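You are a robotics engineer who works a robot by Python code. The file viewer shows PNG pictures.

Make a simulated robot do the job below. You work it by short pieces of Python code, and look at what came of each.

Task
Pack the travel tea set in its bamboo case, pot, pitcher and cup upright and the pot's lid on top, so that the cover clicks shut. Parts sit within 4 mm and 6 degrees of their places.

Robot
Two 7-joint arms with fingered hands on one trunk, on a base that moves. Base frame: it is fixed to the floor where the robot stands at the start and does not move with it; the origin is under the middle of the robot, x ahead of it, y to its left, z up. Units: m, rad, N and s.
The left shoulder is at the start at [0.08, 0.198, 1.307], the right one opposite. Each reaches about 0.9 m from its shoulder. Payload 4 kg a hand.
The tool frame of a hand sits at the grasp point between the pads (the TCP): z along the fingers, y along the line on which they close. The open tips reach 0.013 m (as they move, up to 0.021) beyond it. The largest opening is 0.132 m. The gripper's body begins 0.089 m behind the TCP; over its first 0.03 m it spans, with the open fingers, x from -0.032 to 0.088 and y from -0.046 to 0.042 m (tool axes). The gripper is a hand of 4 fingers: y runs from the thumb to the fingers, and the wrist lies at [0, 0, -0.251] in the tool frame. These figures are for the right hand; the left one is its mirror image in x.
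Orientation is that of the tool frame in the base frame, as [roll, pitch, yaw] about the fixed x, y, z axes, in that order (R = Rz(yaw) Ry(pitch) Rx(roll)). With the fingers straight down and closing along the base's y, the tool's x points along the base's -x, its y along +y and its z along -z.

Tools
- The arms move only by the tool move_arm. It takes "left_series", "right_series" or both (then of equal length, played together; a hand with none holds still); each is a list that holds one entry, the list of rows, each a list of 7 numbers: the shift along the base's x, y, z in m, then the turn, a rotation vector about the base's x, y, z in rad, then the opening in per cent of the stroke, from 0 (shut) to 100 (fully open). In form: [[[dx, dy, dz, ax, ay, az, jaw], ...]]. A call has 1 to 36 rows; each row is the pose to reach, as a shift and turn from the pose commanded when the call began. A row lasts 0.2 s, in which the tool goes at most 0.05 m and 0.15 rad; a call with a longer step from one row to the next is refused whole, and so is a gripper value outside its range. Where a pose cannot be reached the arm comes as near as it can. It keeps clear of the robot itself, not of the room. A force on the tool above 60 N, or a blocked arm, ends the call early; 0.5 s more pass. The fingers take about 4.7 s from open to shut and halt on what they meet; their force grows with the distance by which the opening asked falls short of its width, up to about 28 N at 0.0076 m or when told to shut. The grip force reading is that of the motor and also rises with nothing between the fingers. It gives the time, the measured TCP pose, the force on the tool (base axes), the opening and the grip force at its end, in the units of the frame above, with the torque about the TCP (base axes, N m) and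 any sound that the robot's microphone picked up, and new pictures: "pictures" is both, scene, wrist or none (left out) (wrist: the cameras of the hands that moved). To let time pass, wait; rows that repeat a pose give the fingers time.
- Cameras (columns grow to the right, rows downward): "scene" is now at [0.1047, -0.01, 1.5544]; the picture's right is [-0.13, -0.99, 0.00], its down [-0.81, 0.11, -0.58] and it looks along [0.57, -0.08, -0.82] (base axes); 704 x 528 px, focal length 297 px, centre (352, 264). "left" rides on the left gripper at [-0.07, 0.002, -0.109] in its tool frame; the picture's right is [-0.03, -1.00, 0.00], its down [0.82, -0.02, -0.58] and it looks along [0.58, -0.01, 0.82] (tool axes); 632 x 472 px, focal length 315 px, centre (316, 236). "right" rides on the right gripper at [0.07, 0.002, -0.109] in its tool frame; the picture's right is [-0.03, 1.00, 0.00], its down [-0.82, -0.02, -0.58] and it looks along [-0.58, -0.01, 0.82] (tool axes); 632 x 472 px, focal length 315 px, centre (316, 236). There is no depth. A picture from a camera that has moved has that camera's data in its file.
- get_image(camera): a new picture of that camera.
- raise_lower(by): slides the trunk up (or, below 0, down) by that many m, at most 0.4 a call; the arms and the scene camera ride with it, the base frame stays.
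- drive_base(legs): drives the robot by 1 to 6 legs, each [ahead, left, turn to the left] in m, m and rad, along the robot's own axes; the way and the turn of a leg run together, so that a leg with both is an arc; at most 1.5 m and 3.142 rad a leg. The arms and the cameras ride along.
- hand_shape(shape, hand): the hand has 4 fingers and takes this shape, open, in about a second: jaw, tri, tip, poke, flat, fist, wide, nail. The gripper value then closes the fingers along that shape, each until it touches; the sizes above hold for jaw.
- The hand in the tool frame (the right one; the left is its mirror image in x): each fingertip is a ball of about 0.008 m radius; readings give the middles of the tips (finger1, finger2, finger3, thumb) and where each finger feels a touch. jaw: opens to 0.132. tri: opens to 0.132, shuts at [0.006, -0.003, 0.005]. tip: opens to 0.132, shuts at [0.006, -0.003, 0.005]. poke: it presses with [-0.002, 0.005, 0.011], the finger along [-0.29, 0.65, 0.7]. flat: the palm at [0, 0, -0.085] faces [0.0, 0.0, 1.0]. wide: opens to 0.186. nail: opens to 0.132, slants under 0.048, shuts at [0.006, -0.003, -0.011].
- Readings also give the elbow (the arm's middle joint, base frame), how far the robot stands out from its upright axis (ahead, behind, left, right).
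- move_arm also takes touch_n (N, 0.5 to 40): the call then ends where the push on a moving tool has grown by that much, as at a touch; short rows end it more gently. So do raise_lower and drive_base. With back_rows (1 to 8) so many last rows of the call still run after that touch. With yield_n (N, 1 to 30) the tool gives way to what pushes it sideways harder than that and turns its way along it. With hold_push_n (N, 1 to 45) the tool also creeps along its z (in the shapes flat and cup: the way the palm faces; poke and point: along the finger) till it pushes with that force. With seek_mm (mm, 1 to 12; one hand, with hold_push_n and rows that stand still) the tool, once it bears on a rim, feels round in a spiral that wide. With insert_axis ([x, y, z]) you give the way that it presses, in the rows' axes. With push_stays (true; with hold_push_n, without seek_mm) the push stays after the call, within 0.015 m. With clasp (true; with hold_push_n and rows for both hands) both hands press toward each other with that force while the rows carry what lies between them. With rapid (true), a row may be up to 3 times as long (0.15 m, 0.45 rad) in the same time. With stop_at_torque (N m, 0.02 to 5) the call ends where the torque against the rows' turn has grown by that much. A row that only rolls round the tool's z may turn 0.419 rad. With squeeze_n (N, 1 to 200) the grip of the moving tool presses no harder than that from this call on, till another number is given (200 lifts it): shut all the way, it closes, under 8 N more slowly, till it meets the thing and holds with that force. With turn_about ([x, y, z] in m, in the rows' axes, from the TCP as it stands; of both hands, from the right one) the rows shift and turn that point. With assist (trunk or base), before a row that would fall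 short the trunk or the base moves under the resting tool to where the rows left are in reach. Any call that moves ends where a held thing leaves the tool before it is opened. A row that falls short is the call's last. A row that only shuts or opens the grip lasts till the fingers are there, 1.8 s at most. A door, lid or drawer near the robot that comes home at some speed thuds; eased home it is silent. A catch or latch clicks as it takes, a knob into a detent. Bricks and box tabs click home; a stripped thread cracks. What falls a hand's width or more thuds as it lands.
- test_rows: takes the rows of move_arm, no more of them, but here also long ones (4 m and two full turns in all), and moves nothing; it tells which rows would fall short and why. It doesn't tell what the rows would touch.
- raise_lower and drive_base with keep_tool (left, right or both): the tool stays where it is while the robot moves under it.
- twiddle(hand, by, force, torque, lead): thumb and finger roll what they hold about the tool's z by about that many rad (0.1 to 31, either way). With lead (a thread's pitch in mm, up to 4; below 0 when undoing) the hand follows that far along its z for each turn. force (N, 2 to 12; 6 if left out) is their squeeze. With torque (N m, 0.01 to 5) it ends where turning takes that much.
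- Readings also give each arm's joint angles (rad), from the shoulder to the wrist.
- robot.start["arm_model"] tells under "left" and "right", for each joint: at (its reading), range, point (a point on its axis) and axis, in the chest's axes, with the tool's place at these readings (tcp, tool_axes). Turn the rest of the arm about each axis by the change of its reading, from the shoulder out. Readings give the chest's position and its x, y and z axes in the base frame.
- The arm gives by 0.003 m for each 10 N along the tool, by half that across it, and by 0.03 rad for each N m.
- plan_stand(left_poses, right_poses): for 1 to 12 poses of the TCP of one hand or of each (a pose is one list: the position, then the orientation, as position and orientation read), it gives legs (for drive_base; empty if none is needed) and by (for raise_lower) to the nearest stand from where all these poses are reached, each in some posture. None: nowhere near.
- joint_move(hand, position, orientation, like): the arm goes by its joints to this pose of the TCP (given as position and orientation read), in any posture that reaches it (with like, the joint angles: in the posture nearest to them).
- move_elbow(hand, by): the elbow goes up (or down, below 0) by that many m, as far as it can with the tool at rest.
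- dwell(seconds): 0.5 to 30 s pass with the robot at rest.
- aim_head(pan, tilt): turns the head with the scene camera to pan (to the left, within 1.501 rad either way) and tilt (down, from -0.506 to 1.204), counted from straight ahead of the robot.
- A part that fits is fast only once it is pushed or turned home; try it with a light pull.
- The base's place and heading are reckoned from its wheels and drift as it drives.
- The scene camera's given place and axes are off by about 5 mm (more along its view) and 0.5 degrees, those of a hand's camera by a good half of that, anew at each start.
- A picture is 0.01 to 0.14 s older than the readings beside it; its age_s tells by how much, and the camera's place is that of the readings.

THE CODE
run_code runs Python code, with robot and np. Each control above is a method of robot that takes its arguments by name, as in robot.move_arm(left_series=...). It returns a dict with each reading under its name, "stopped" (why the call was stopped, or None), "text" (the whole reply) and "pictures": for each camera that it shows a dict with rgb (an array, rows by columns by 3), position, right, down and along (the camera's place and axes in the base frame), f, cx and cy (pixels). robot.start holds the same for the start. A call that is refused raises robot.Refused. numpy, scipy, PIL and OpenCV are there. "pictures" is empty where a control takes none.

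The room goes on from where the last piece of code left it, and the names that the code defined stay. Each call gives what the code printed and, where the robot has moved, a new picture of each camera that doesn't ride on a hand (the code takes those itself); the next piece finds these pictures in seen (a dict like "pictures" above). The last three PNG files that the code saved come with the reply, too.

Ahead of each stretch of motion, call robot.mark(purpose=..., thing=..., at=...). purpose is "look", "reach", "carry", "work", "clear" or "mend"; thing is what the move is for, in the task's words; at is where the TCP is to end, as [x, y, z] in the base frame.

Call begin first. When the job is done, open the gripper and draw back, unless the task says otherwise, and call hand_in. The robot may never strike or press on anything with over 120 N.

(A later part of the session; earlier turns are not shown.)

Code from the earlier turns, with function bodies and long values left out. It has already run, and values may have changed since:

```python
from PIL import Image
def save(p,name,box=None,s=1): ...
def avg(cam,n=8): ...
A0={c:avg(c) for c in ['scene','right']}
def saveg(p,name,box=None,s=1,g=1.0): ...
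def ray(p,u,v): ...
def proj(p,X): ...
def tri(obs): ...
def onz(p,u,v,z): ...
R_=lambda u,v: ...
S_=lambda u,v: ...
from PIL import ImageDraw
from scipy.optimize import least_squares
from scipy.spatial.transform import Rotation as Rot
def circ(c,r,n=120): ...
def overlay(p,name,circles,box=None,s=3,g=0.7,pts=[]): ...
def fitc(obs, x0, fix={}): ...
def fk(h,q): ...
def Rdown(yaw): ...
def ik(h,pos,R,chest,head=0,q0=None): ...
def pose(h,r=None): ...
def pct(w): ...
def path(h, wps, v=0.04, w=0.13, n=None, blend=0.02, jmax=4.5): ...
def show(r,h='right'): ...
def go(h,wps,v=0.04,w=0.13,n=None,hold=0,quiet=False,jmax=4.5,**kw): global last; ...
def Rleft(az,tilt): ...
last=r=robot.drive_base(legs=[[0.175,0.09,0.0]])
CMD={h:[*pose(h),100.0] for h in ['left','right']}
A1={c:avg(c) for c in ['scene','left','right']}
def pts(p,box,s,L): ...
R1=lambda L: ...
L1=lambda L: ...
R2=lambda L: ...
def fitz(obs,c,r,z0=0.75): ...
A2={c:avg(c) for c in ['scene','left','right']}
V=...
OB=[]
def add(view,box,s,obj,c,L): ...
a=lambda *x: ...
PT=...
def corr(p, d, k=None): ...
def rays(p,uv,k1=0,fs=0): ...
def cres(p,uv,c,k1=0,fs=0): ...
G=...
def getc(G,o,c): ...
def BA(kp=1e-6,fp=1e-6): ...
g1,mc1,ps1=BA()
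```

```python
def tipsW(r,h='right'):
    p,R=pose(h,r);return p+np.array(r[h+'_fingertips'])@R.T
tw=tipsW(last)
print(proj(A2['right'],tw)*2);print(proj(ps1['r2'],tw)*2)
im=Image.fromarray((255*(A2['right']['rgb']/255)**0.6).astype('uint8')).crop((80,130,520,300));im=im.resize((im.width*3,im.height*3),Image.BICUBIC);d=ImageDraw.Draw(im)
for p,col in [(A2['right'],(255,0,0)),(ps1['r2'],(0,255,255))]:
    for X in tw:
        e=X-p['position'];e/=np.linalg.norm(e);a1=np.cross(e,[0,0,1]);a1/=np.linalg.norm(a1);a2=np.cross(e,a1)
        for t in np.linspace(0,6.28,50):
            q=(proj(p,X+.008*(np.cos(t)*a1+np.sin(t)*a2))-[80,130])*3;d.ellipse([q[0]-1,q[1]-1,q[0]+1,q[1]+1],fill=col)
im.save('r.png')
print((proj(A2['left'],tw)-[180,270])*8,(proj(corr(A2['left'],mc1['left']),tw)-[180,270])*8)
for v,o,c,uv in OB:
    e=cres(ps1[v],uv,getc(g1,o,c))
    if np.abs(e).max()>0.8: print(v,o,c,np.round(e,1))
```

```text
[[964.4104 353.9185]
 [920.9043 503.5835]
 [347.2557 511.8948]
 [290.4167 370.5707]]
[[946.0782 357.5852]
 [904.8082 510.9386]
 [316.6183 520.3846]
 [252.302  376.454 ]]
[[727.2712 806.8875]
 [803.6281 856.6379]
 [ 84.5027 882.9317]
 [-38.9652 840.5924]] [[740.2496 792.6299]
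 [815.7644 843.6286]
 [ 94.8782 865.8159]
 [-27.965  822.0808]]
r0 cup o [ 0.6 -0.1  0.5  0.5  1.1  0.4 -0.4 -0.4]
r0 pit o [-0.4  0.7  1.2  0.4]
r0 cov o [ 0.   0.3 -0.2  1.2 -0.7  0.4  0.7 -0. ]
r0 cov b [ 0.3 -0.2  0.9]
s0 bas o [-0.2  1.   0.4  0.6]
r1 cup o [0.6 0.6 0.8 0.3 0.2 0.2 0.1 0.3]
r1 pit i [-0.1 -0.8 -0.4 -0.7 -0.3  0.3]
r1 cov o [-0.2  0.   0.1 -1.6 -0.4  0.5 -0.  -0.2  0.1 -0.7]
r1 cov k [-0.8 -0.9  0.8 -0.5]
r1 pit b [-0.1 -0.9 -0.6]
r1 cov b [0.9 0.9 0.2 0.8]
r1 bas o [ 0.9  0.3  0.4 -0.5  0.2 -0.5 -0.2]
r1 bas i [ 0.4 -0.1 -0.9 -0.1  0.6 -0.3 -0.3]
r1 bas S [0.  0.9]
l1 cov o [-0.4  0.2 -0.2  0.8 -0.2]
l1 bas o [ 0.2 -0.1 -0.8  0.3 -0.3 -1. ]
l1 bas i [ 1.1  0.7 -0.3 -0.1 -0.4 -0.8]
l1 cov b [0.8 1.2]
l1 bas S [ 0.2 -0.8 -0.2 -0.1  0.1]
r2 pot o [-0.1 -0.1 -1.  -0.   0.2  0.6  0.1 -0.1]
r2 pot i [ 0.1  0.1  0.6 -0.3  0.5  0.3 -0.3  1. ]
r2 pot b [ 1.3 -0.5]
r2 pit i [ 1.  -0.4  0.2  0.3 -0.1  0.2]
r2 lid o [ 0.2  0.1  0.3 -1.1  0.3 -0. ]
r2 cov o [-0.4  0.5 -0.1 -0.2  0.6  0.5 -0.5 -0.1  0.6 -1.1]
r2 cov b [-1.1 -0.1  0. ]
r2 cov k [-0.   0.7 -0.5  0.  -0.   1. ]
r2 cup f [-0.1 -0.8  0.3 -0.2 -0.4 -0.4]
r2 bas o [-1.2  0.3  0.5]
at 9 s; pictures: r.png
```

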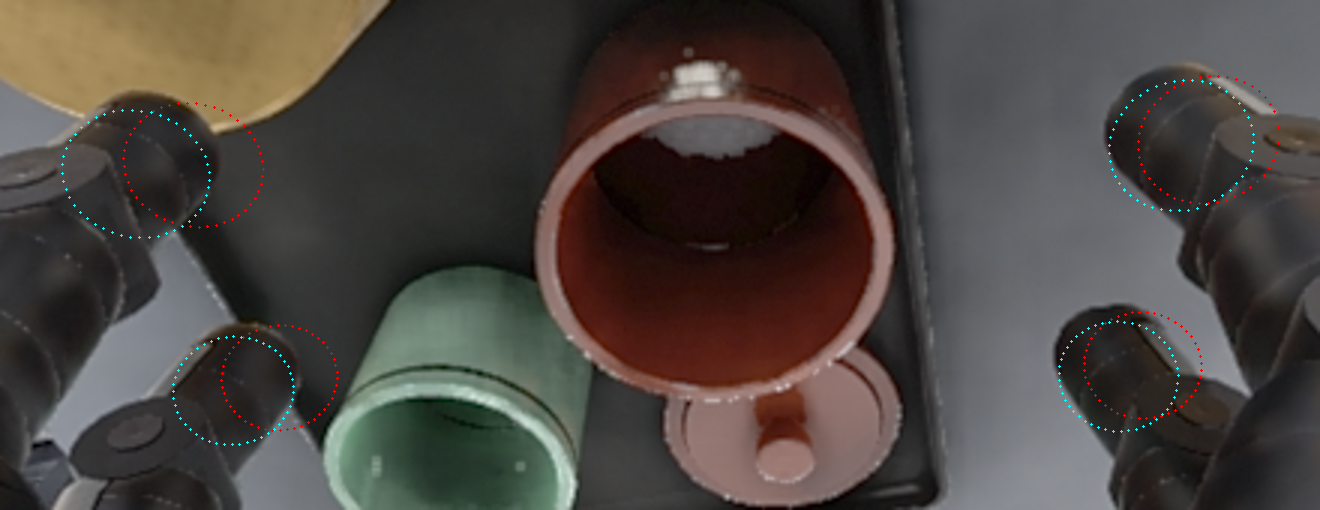

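```python
LOG=[np.zeros(3),pose('right')[0]-CMD['right'][0]]
G=g1;MC=mc1
robot.mark(purpose='reach',thing='pot',at=[0.695,-0.09,0.812])
r=go('right',[((0.6955,-0.0895,0.865),None,pct(0.102)),((0.6955,-0.0895,0.812),None,pct(0.096))],v=0.025)
LOG.append(pose('right')[0]-CMD['right'][0]);print(LOG)
A3={c:avg(c,4) for c in ['left','right']};r3=r
def cp(p,c): return corr(p,MC[c])
overlay(cp(A3['right'],'right'),'r.png',[getc(G,'pot','o'),getc(G,'pot','i'),getc(G,'lid','o'),getc(G,'lid','k')],s=2)
saveg(A3['left'],'l.png',(180,250,340,410),8,0.6)
```

```text
stopped None | t 11.2
  right_position [0.6929, -0.0898, 0.8116]
  right_orientation [-3.14, 0.002, 2.588]
  right_ft_force [0.1, 0.2, -0.6]
  right_moment [0.0, 0.02, -0.02]
  right_width 0.0953
  right_grasp_force 0.0
  right_shape jaw
  right_fingertips [[0.0184, 0.056, 0.0045], [-0.0176, 0.0555, 0.0056], [-0.0172, -0.0557, 0.0048], [0.018, -0.0559, 0.0058]]
  right_joint angles [-0.042, -0.073, 0.845, 1.005, 2.353, 2.217, 1.382]
  right joints allow a turn about the tool's z of [1.745, -4.538]
  robot x, y, heading [0.1783, 0.0867, 0.007]
  chest position [0.1756, 0.089, 1.3009]
[array([0., 0., 0.]), array([-0.0022, -0.0011,  0.0018]), array([-0.0026, -0.0003, -0.0004])]
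at 11 s; pictures: scene, r.png, l.png
```

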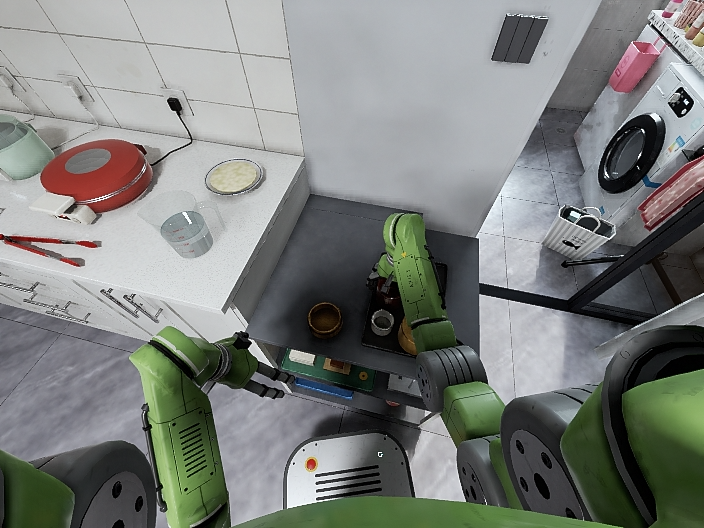

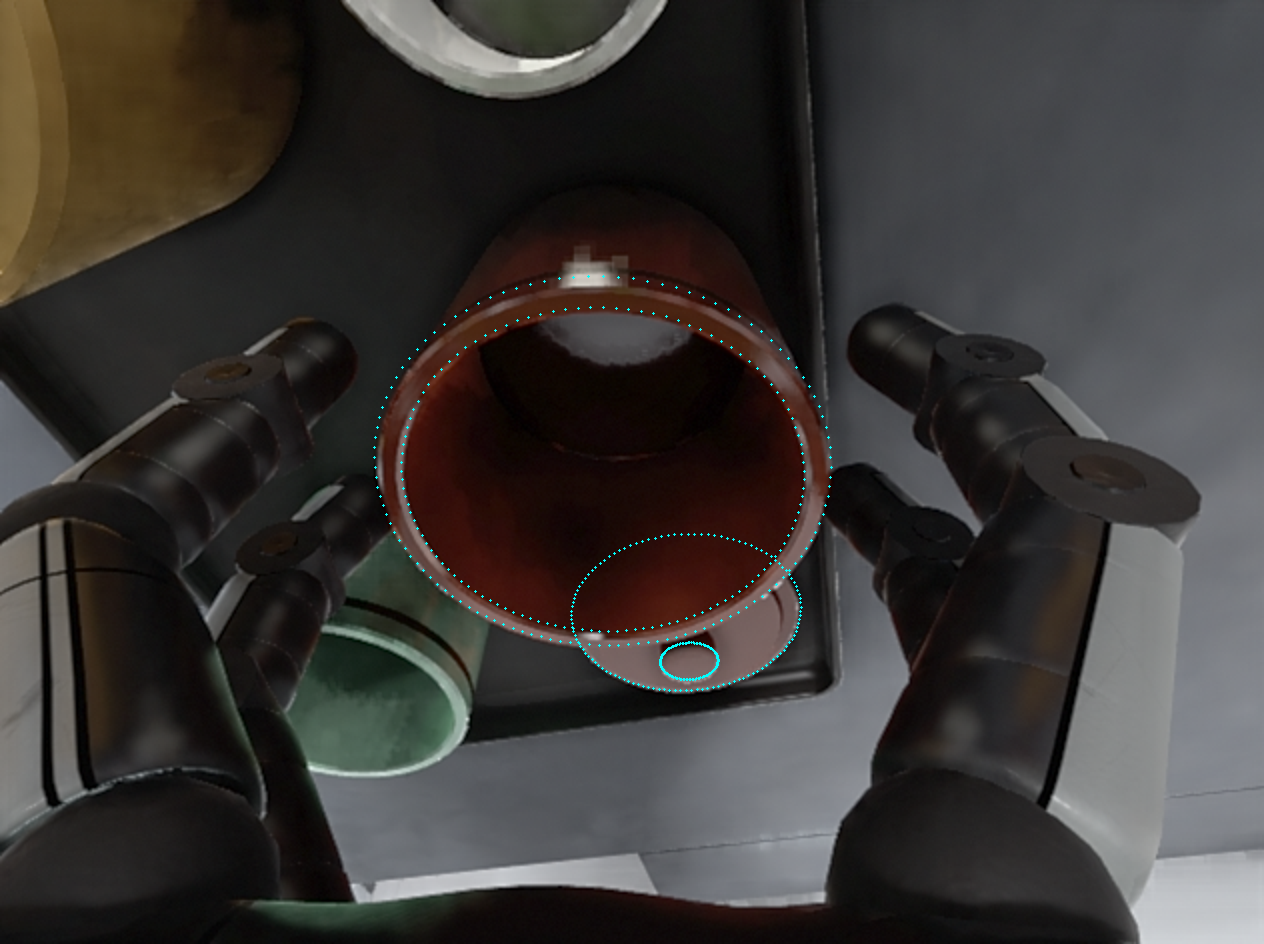

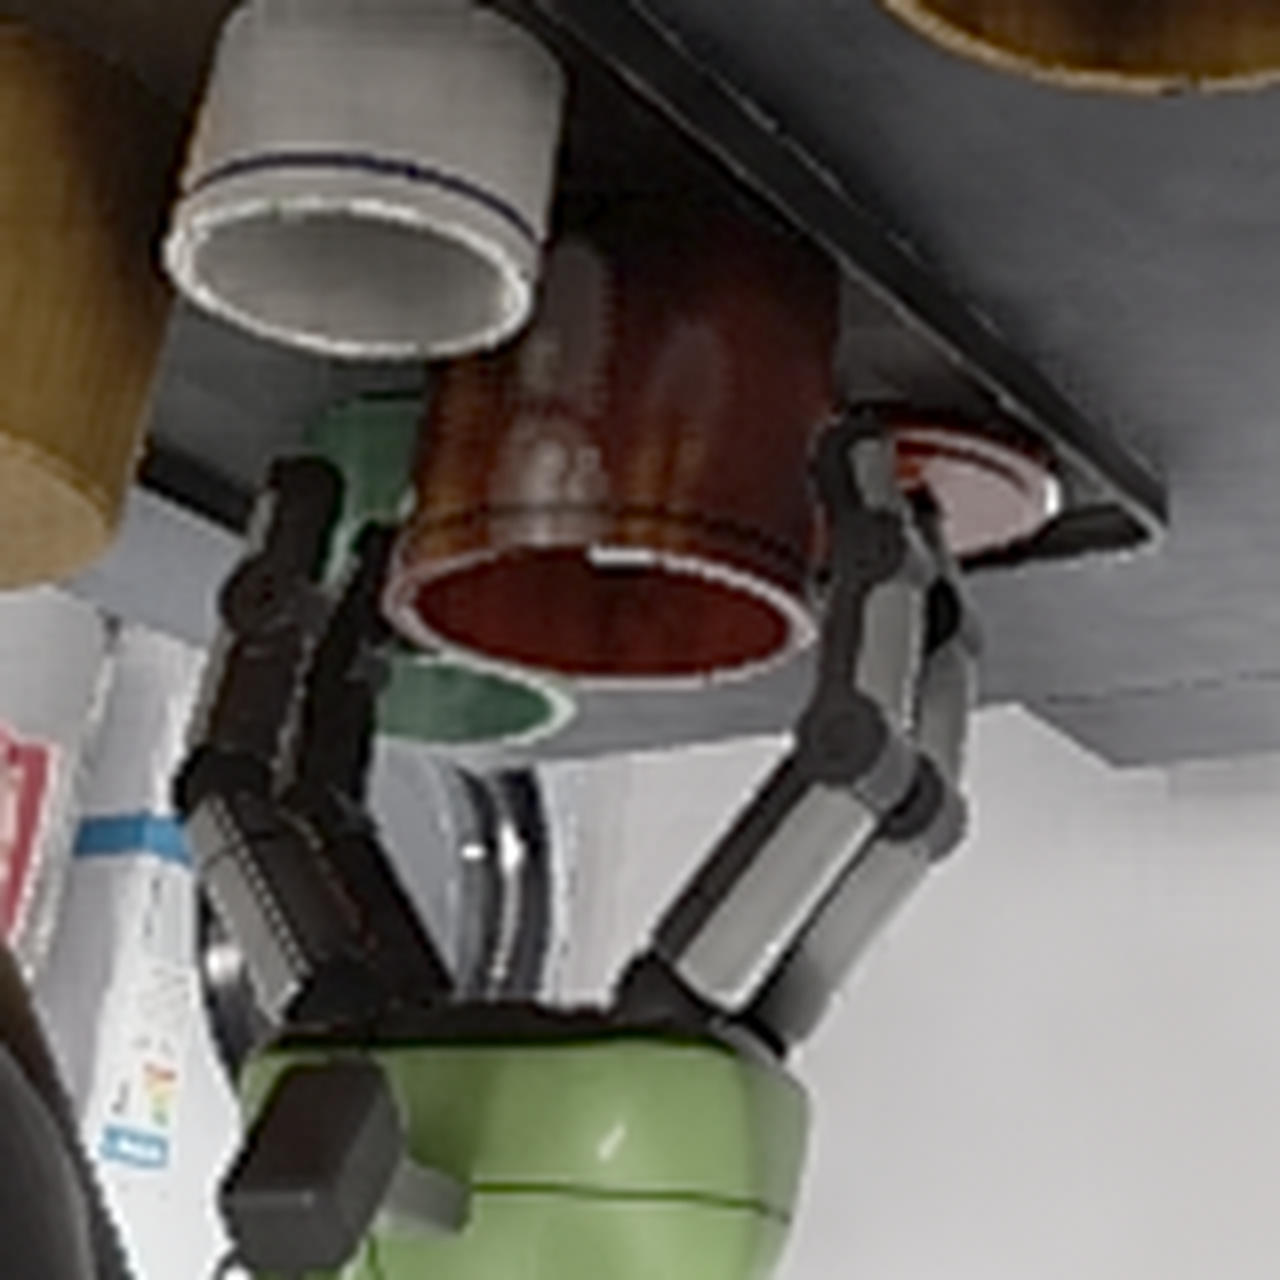

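```python
def grip(h,j,n=1,**kw):
    global last
    last=r=robot.move_arm(**{h+'_series':[[[0,0,0,0,0,0,j]]*n]},**kw);CMD[h][2]=j;show(r,h);return r
r=grip('right',pct(0.060),squeeze_n=14)
print(r['text'])
```

```text
stopped None | t 12.6
  right_position [0.6925, -0.0899, 0.8119]
  right_orientation [-3.14, 0.002, 2.588]
  right_ft_force [0.9, 0.6, 1.1]
  right_mean force [0.1, 0.02, -0.16]
  right_moment [-0.06, 0.01, 0.04]
  right_width 0.0672
  right_grasp_force 13.8
  right_shape jaw
  right_fingertips [[0.0174, 0.0396, 0.0044], [-0.0179, 0.04, 0.0056], [-0.0174, -0.0432, 0.0049], [0.0196, -0.0421, 0.0054]]
  right_touch [[0.016, 0.0351, 0.0053], [-0.0165, 0.0357, 0.0053], [-0.016, -0.0386, 0.0049], [0.0171, -0.0368, 0.0052]]
  right_joint angles [-0.042, -0.075, 0.846, 1.007, 2.351, 2.22, 1.381]
  right joints allow a turn about the tool's z of [1.745, -4.538]
  robot x, y, heading [0.1783, 0.0867, 0.007]
  chest position [0.1759, 0.0891, 1.3009]
clock: 12.6
left_position: [0.4919, 0.2464, 0.9081]
left_orientation: [-3.14, -0.346, -0.8]
left_ft_force: [-0.1, 0.2, 0.3]
left_mean force: [-0.1, 0.14, 0.04]
left_moment: [0.0, -0.01, 0.0]
left_width: 0.1318
left_grasp_force: 0.0
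left_shape: jaw
left_fingertips: [[-0.0176, 0.0742, 0.0042], [0.0178, 0.0738, 0.0053], [0.0181, -0.074, 0.005], [-0.018, -0.0744, 0.0047]]
left_joint angles: [0.124, -0.785, 0.688, 2.238, 2.477, 2.463, -0.182]
left_elbow: [0.1546, 0.2723, 1.0124]
right_position: [0.6925, -0.0899, 0.8119]
right_orientation: [-3.14, 0.002, 2.588]
right_ft_force: [0.9, 0.6, 1.1]
right_mean force: [0.1, 0.02, -0.16]
right_moment: [-0.06, 0.01, 0.04]
right_width: 0.0672
right_grasp_force: 13.8
right_shape: jaw
right_fingertips: [[0.0174, 0.0396, 0.0044], [-0.0179, 0.04, 0.0056], [-0.0174, -0.0432, 0.0049], [0.0196, -0.0421, 0.0054]]
right_touch: [[0.016, 0.0351, 0.0053], [-0.0165, 0.0357, 0.0053], [-0.016, -0.0386, 0.0049], [0.0171, -0.0368, 0.0052]]
right_joint angles: [-0.042, -0.075, 0.846, 1.007, 2.351, 2.22, 1.381]
right_elbow: [0.3846, -0.1026, 1.0373]
right joints allow a turn about the tool's z of: [1.745, -4.538]
trunk travel left (down, up): [-0.714, 0.126]
robot x, y, heading: [0.1783, 0.0867, 0.007]
stands out: [0.579, 0.275, 0.275, 0.275]
chest position: [0.1759, 0.0891, 1.3009]
chest axes: [[1.0, 0.0025, -0.0014], [-0.0025, 1.0, -0.0001], [0.0014, 0.0001, 1.0]]
head pan, tilt: [-0.134, 0.956]
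at 13 s; pictures: scene
```

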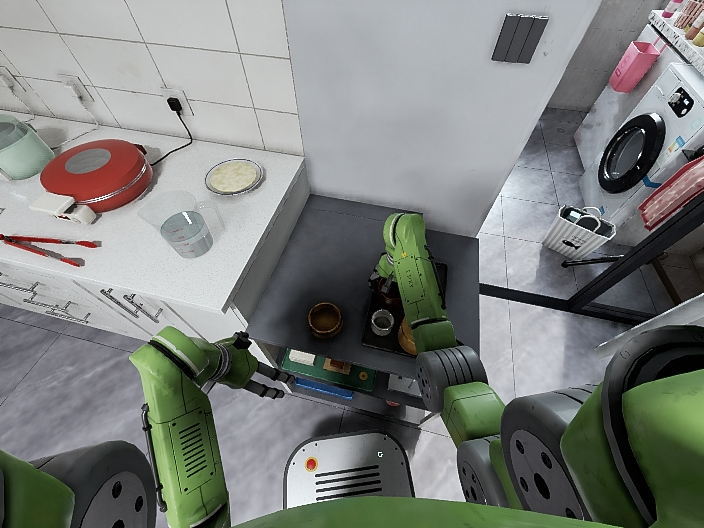

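```python
A3b={c:avg(c,4) for c in ['right']};r3b=r
robot.mark(purpose='carry',thing='pot',at=[0.642,0.109,0.813])
r=go('right',[((0.6965,-0.088,0.868),None,None),((0.66,0.06,0.872),None,None),((0.644,0.110,0.866),None,None),((0.644,0.110,0.850),None,None)],v=0.03)
LOG.append(pose('right')[0]-CMD['right'][0]);print(LOG)
A4={c:avg(c,6) for c in ['left','right']};r4=r
overlay(cp(A4['right'],'right'),'r.png',[getc(G,'bas','o'),getc(G,'bas','S')],box=(170,50,440,340),s=4,g=0.55)
overlay(cp(A4['left'],'left'),'l.png',[],box=(250,180,400,340),s=8,g=0.55)
```

```text
stopped None | t 15.5
  right_position [0.6429, 0.1085, 0.8518]
  right_orientation [-3.14, 0.003, 2.588]
  right_ft_force [-0.1, 0.0, -1.1]
  right_moment [0.0, -0.01, 0.03]
  right_width 0.0671
  right_grasp_force 14.2
  right_shape jaw
  right_fingertips [[0.0174, 0.0396, 0.0044], [-0.0179, 0.04, 0.0056], [-0.0174, -0.0432, 0.0049], [0.0196, -0.0421, 0.0054]]
  right_touch [[0.0158, 0.0354, 0.0051], [-0.0159, 0.0367, 0.005], [-0.0164, -0.0382, 0.0058], [0.0171, -0.0363, 0.005]]
  right_joint angles [-0.513, -0.038, 0.852, 1.059, 2.236, 2.389, 1.738]
  right joints allow a turn about the tool's z of [1.396, -5.061]
  robot x, y, heading [0.1783, 0.0867, 0.007]
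  chest position [0.1769, 0.0886, 1.3042]
[array([0., 0., 0.]), array([-0.0022, -0.0011,  0.0018]), array([-0.0026, -0.0003, -0.0004]), array([-0.0011, -0.0015,  0.0018])]
at 15 s; pictures: scene, r.png, l.png
```

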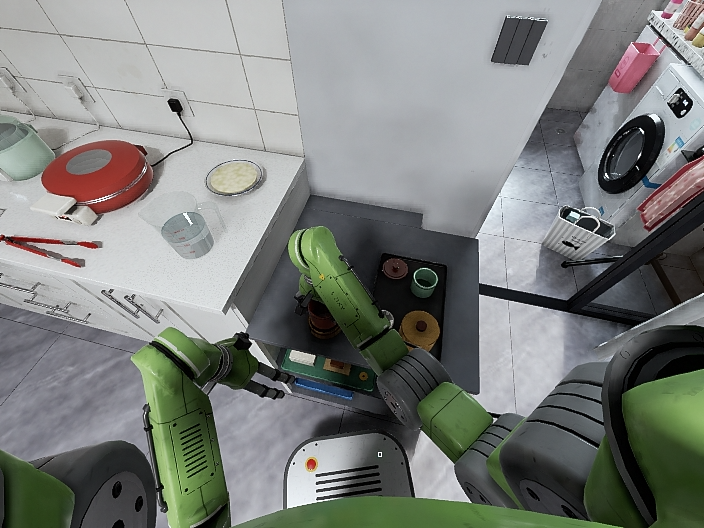

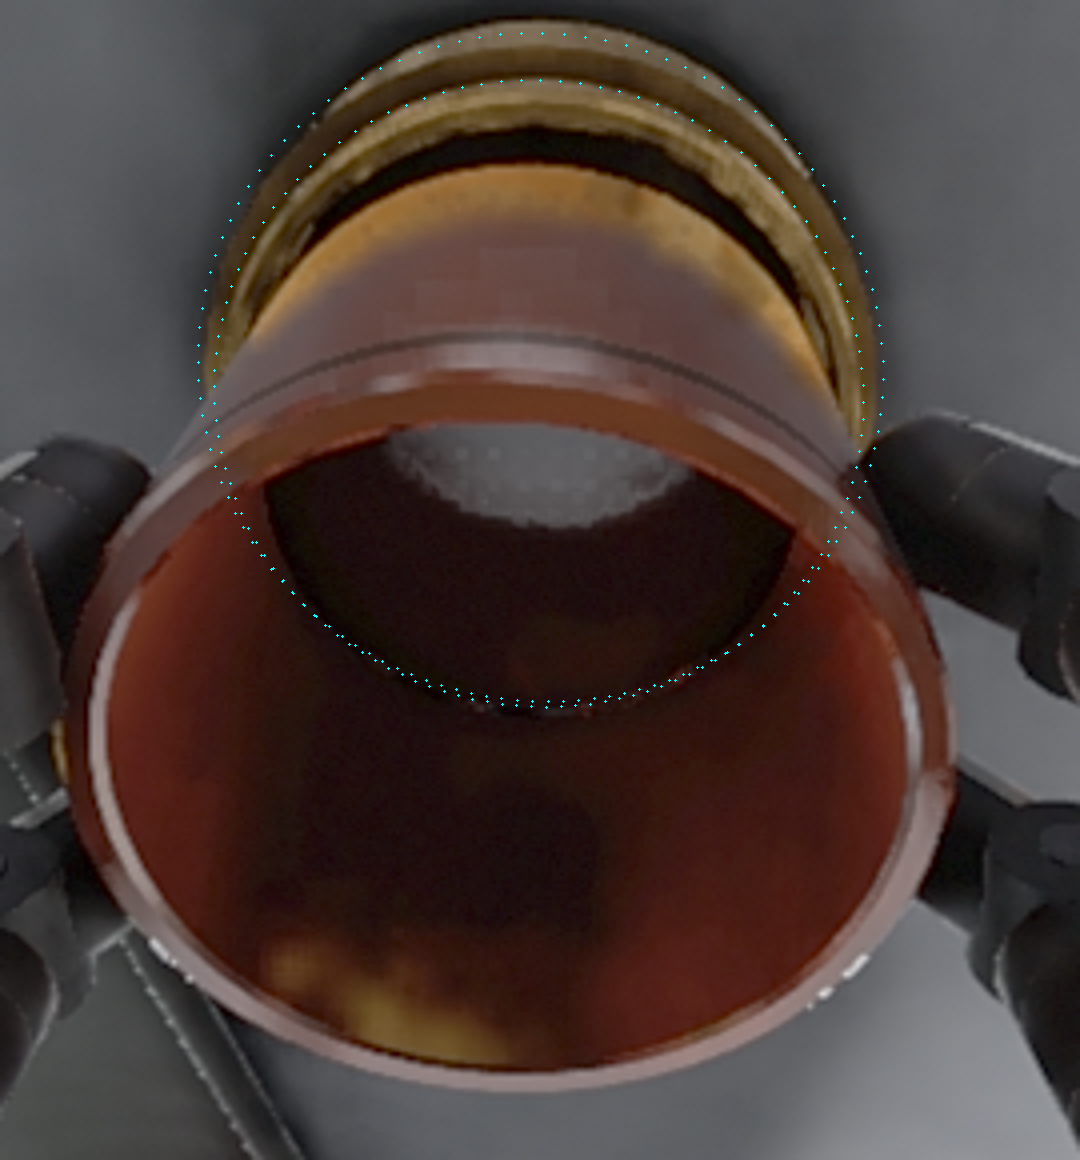

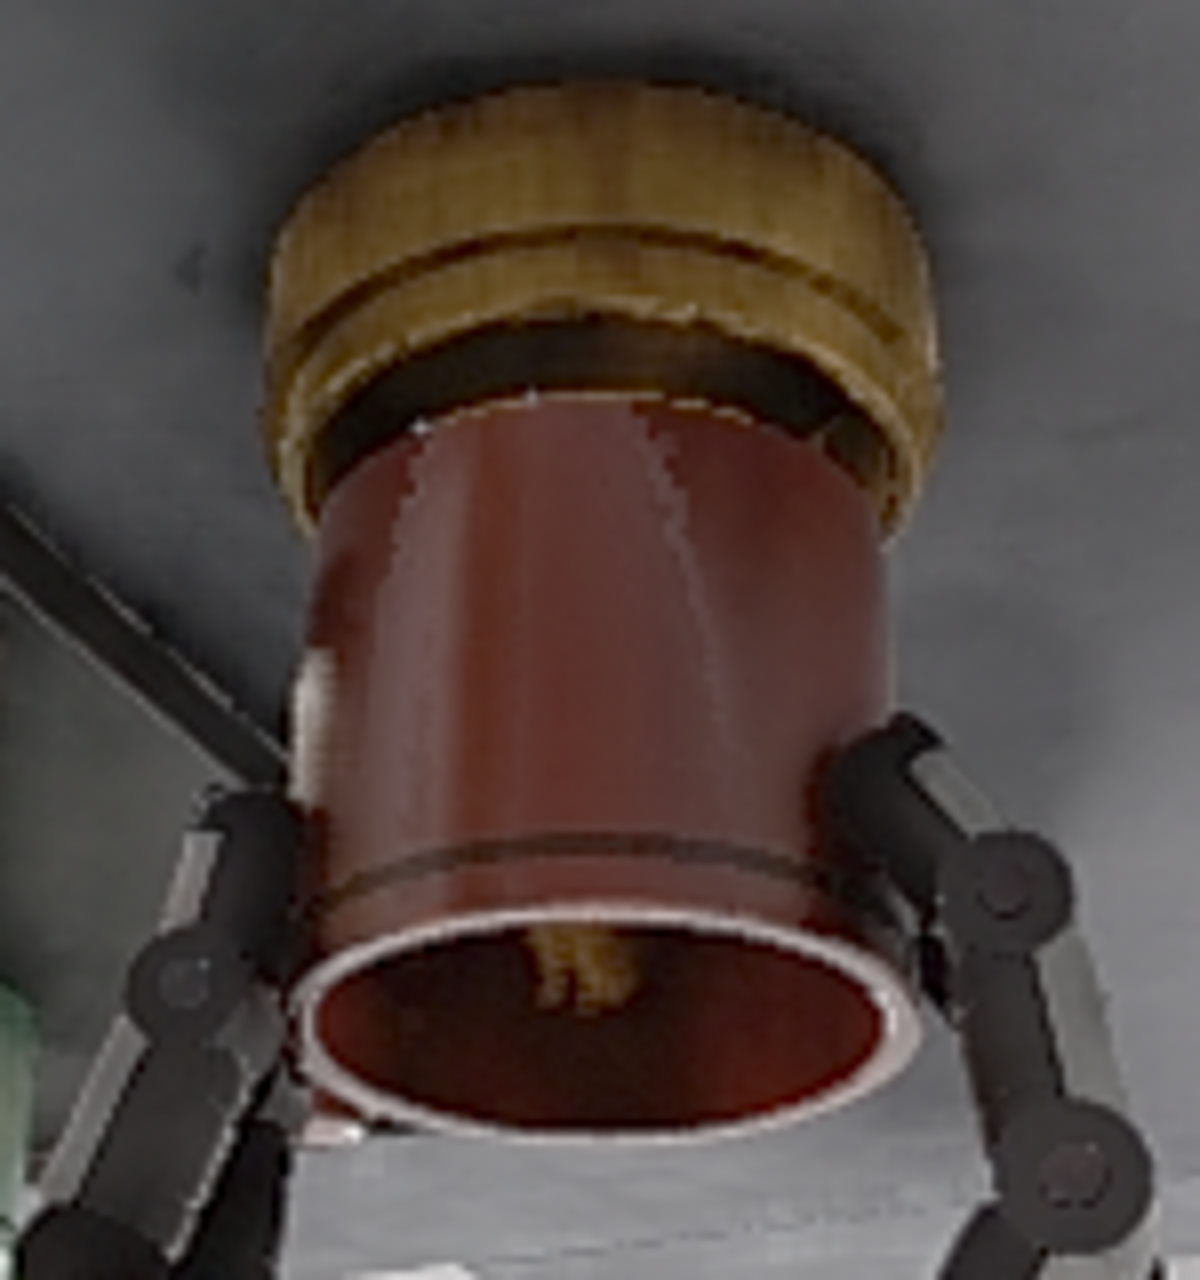

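```python
pr=cp(A4['right'],'right');pl=cp(A4['left'],'left')
Rr=lambda L:pts(pr,(170,50),4,L);Ll=lambda L:pts(pl,(250,180),8,L)
zr=0.8255+0.0395;zb=zr-0.0717
rim=Rr([(66,730),(956,745),(530,1092),(200,985),(830,995),(135,515),(885,545)])
print('rim',fitc(rim,[.64,.11,zr,.04],{2:zr}),fitc(rim,[.64,.11,zr,.04],{3:.0405}))
rin=Rr([(108,725),(907,745),(530,1069),(490,421),(265,485),(795,525)])
print('rim in',fitc(rin,[.64,.11,zr,.04],{2:zr}))
bot=Rr([(530,163),(400,190),(300,262),(660,187),(770,270),(820,350)])
print('bot',fitc(bot,[.64,.11,zb,.04],{2:zb}),fitc(bot,[.64,.11,zb,.04],{2:zb,3:.0402}))
ci=Rr([(535,127),(400,160),(310,235),(660,152),(770,240),(825,330)])
print('case in',fitc(ci,[.64,.11,.7822,.04],{2:.7822}),fitc(ci,[.64,.11,.7822,.04],{2:.7822,3:.0416}))
print('L rim',fitc(Ll([(287,1020),(921,1022),(605,902),(605,1147)]),[.64,.11,zr,.04],{3:.041}))
print('L bot',fitc(Ll([(600,391),(420,428),(790,432),(330,490),(870,500)]),[.64,.11,zb,.04],{2:zb,3:.0402}))
print('L case',fitc(Ll([(600,296),(275,485),(925,470),(420,335),(780,332)]),[.64,.11,zb,.04],{2:.7822,3:.0464}))
```

```text
rim (array([0.6428, 0.1077, 0.865 , 0.0403]), np.float64(0.00023878956348995028)) (array([0.6431, 0.1075, 0.8645, 0.0405]), np.float64(0.00024001095137895606))
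rim in (array([0.6427, 0.1076, 0.865 , 0.0363]), np.float64(0.00020981306177611522))
bot (array([0.6433, 0.1072, 0.7933, 0.0418]), np.float64(0.0001132734319469309)) (array([0.642 , 0.1085, 0.7933, 0.0402]), np.float64(0.0003252843061230193))
case in (array([0.6424, 0.1085, 0.7822, 0.0422]), np.float64(0.0002044652269891427)) (array([0.6419, 0.109 , 0.7822, 0.0416]), np.float64(0.0002372722231076277))
L rim (array([0.6474, 0.1047, 0.8631, 0.041 ]), np.float64(0.00017876215742110318))
L bot (array([0.6426, 0.1084, 0.7933, 0.0402]), np.float64(0.00031390712024690693))
L case (array([0.6436, 0.108 , 0.7822, 0.0464]), np.float64(0.0006712627110012257))
at 15 s; pictures: none, as the robot has not moved
```

```python
r=go('right',[((0.6437,0.1106,0.843),None,None),((0.6437,0.1106,0.808),None,None)],v=0.005,touch_n=3)
A5={c:avg(c,4) for c in ['left','right']};r5=r
overlay(cp(A5['right'],'right'),'r.png',[getc(G,'bas','o')],box=(170,50,440,340),s=3,g=0.55)
overlay(cp(A5['left'],'left'),'l.png',[],box=(250,180,400,340),s=6,g=0.55)
```

```text
stopped stopped in row 10 (right hand): the force on the tool changed by as much as was asked; the commanded pose now lies on the row's line, as far along as the tool got | t 18.0
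  right_position [0.6399, 0.1105, 0.8152]
  right_orientation [-3.139, 0.003, 2.588]
  right_ft_force [-0.2, 0.3, -0.1]
  right_moment [-0.01, 0.01, 0.01]
  right_width 0.067
  right_grasp_force 13.3
  right_shape jaw
  right_fingertips [[0.0174, 0.0396, 0.0044], [-0.0179, 0.04, 0.0056], [-0.0174, -0.0432, 0.0049], [0.0196, -0.0421, 0.0054]]
  right_touch [[0.016, 0.0354, 0.005], [-0.0163, 0.0355, 0.0046], [-0.0154, -0.038, 0.005], [0.0173, -0.0367, 0.0049]]
  right_joint angles [-0.517, -0.009, 0.733, 1.073, 2.327, 2.257, 1.833]
  right joints allow a turn about the tool's z of [1.222, -5.061]
  robot x, y, heading [0.1783, 0.0867, 0.007]
  chest position [0.1767, 0.0887, 1.3042]
  stopped in row 10 (right hand) the force on the tool changed by as much as was asked; the commanded pose now lies on the row's line, as far along as the tool got
at 18 s; pictures: scene, r.png, l.png
```

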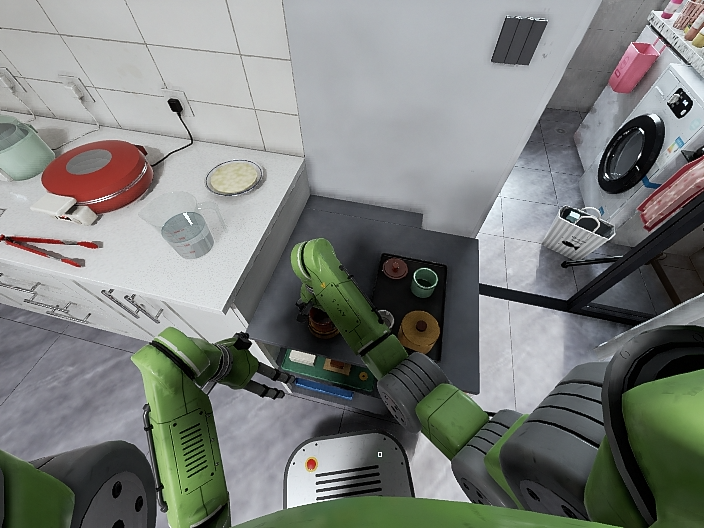

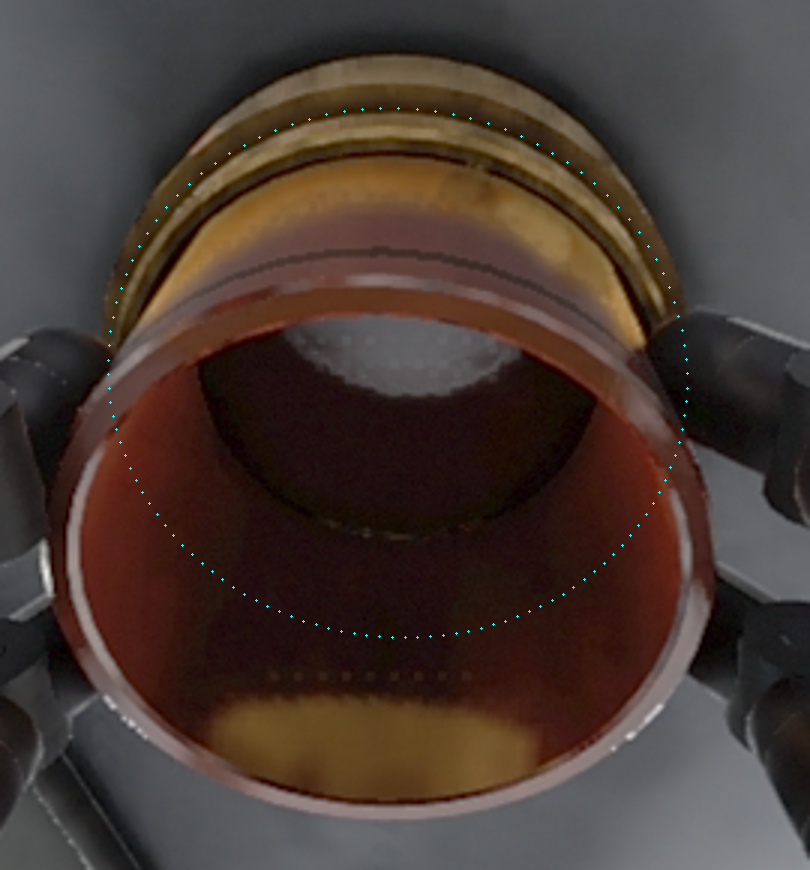

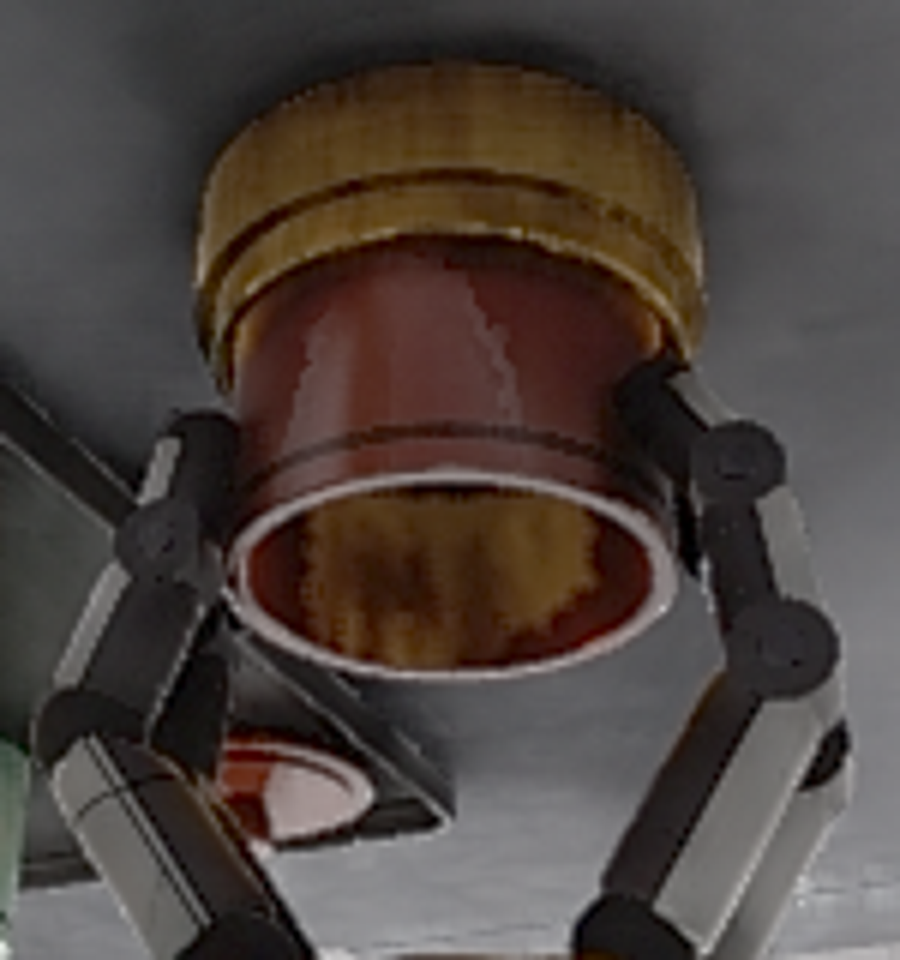

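```python
def go(h,wps,v=0.04,w=0.13,n=None,hold=0,quiet=False,jmax=4.5,**kw):
    global last
    rows,end=path(h,wps,v,w,n,jmax=jmax);rows+= [rows[-1]]*hold
    r=robot.move_arm(**{h+'_series':[rows]},**kw);last=r
    if r['stopped']:
        X=np.array([[0]*6+[CMD[h][2]]]+rows);t=np.linspace(0,len(X)-1,2000)
        Y=np.stack([np.interp(t,np.arange(len(X)),X[:,c]) for c in range(7)],1)
        y=Y[np.argmin(np.linalg.norm(Y[:,:3]+CMD[h][0]-pose(h,r)[0],axis=1))]
        CMD[h]=[CMD[h][0]+y[:3],Rot.from_rotvec(y[3:6]).as_matrix()@CMD[h][1],y[6]]
    else: CMD[h]=end
    if not quiet: show(r,h)
    print('  meas-cmd',pose(h,r)[0]-CMD[h][0],Rot.from_matrix(pose(h,r)[1]@CMD[h][1].T).as_rotvec())
    return r
YAW=np.radians(-32)
CMD['right'][0]=np.array([0.6413,0.110,0.8148]);CMD['right'][1]=Rdown(YAW)
robot.mark(purpose='clear',thing='pot',at=[0.641,0.11,0.865])
r=grip('right',pct(0.086))
robot.mark(purpose='reach',thing='pitcher',at=[0.721,-0.198,0.813])
r=go('right',[((0.6413,0.110,0.868),None,None),((0.7207,-0.198,0.868),None,None),((0.7207,-0.198,0.838),None,None)],v=0.035)
A6={c:avg(c,6) for c in ['left','right','scene']};r6=r
overlay(cp(A6['right'],'right'),'r.png',[getc(G,'pit','o'),getc(G,'pit','i'),getc(G,'pit','b')],box=(170,40,440,310),s=4,g=0.8)
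overlay(cp(A6['left'],'left'),'l.png',[],box=(170,180,400,390),s=6,g=0.55)
```

```text
stopped None | t 19.4
  right_position [0.6399, 0.1105, 0.8153]
  right_orientation [-3.14, 0.002, 2.588]
  right_ft_force [-0.8, 0.6, 0.5]
  right_mean force [-0.06, 0.14, -0.26]
  right_moment [-0.02, -0.01, -0.01]
  right_width 0.0826
  right_grasp_force 0.1
  right_shape jaw
  right_fingertips [[0.0184, 0.0512, 0.0054], [-0.0185, 0.0509, 0.0055], [-0.0173, -0.0523, 0.0047], [0.0195, -0.0509, 0.005]]
  right_joint angles [-0.517, -0.009, 0.733, 1.073, 2.327, 2.255, 1.833]
  right joints allow a turn about the tool's z of [1.222, -5.061]
  robot x, y, heading [0.1783, 0.0867, 0.007]
  chest position [0.1766, 0.0887, 1.3042]
stopped None | t 22.6
  right_position [0.7207, -0.1979, 0.8392]
  right_orientation [-3.14, 0.0, 2.588]
  right_ft_force [-0.6, -0.1, 0.6]
  right_moment [-0.02, 0.0, -0.01]
  right_width 0.0826
  right_grasp_force 0.2
  right_shape jaw
  right_fingertips [[0.0184, 0.0512, 0.0054], [-0.0185, 0.0509, 0.0055], [-0.0173, -0.0523, 0.0047], [0.0195, -0.0509, 0.005]]
  right_joint angles [0.194, 0.077, 0.815, 0.897, 2.34, 2.239, 1.134]
  right joints allow a turn about the tool's z of [1.92, -4.363]
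  robot x, y, heading [0.1783, 0.0867, 0.007]
  chest position [0.1763, 0.0882, 1.3048]
  meas-cmd [0.     0.0001 0.0012] [-0.0014  0.0008  0.0049]
at 23 s; pictures: scene, r.png, l.png
```

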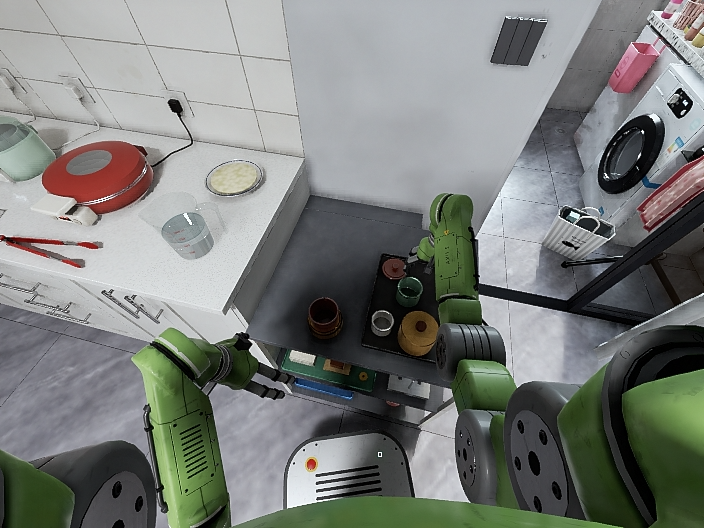

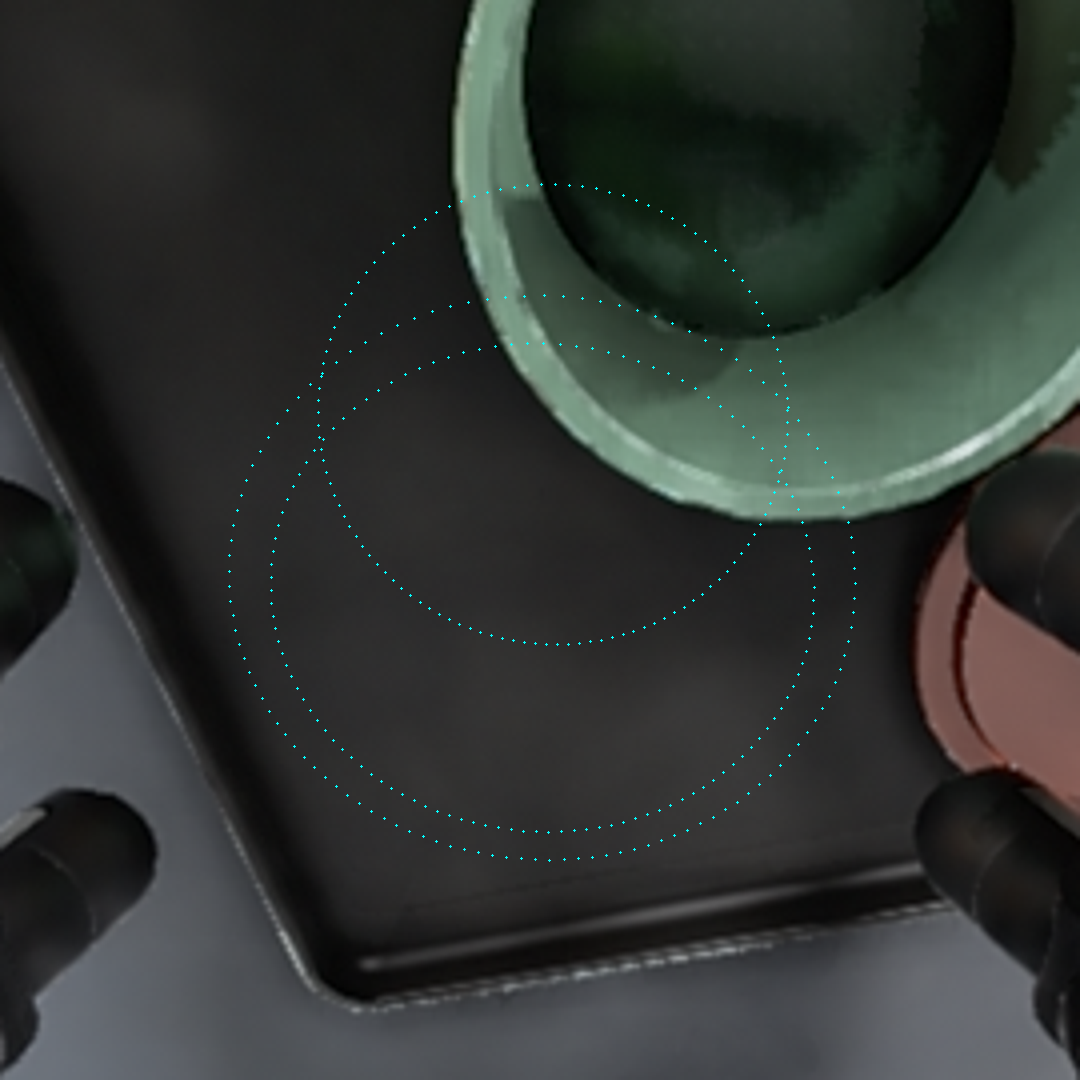

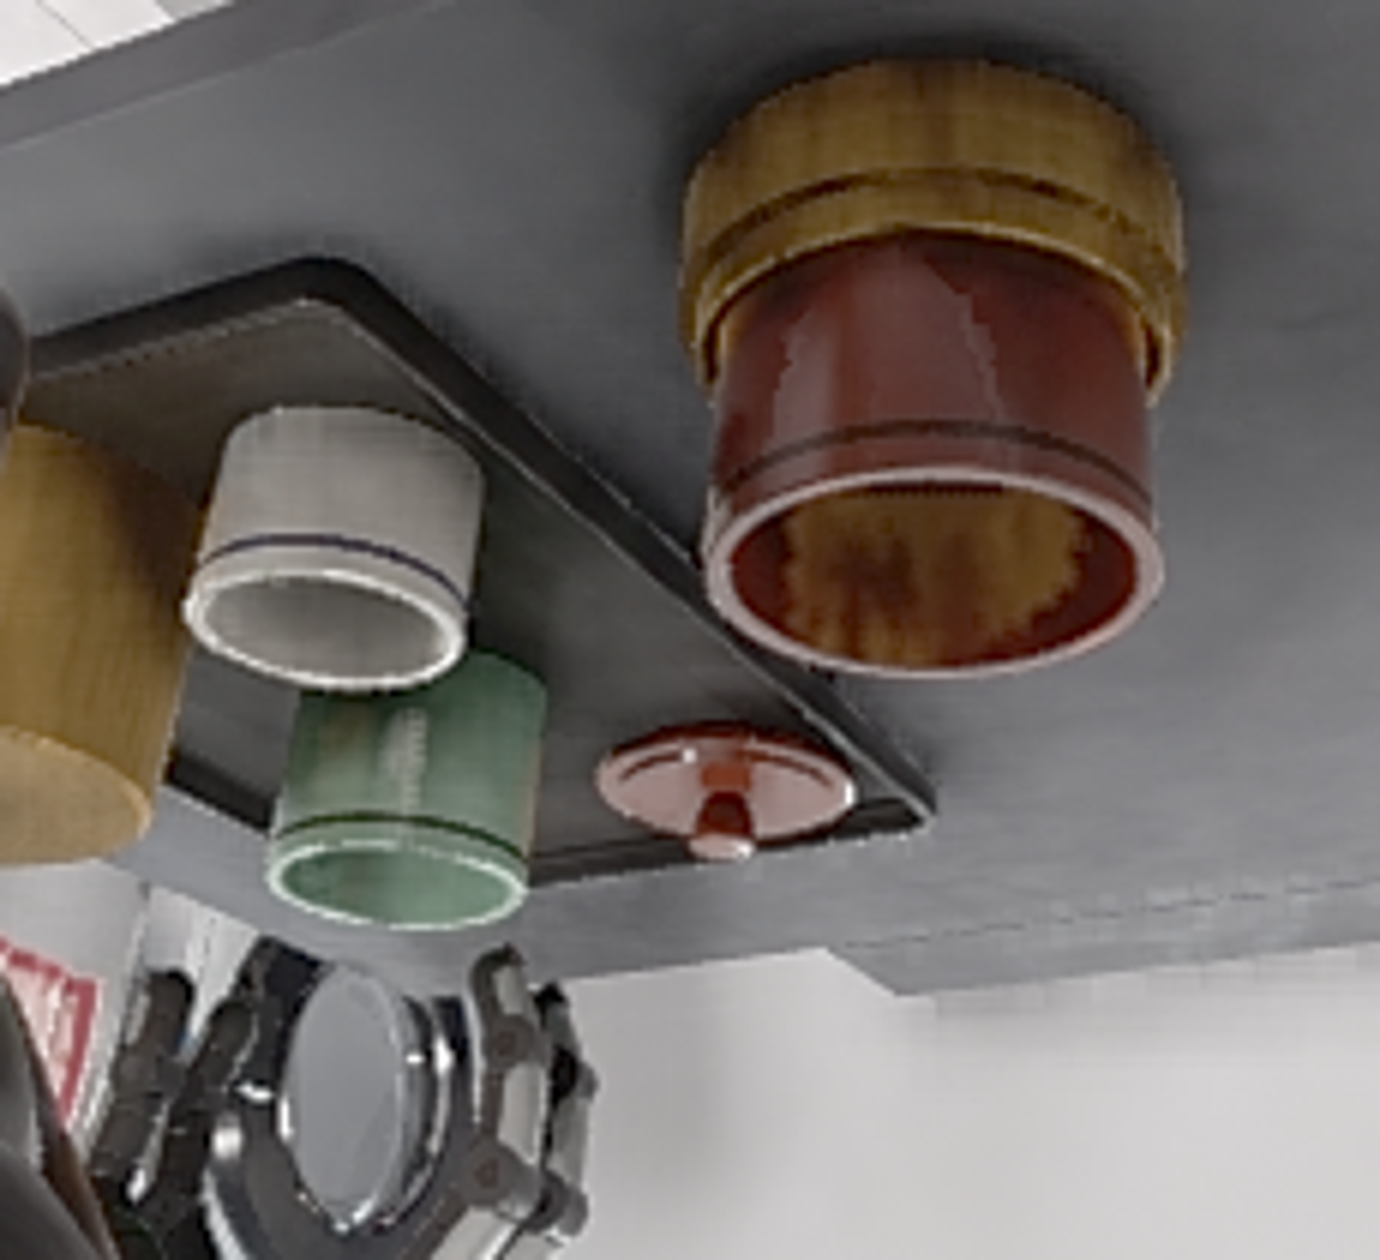

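```python
A6b={c:avg(c,6) for c in ['left','right']}
print(np.abs(A6b['right']['rgb']-A6['right']['rgb']).mean())
pr=cp(A6b['right'],'right');pl=cp(A6b['left'],'left')
Rr=lambda L:pts(pr,(170,40),4,L);Ll=lambda L:pts(pl,(170,180),6,L)
ob=Rr([(452,130),(475,0),(495,330),(600,452),(800,521),(980,475),(1075,400)])
print(fitc(ob,[.69,-.15,.813,.035],{2:.813}))
c,_=fitc(ob+Ll([(265,873),(529,893),(400,842),(405,930)]),[.69,-.15,.813,.035]);print(c,_)
overlay(pr,'r.png',[c,getc(G,'lid','o'),getc(G,'lid','k'),getc(G,'lid','d'),getc(G,'cov','b')],s=2,g=0.7)
```

```text
1.280725181172376
(array([ 0.6963, -0.1477,  0.813 ,  0.036 ]), np.float64(0.00020188841844853947))
[ 0.6961 -0.1466  0.8133  0.0367] 0.0007401537671220997
at 23 s; pictures: r.png
```

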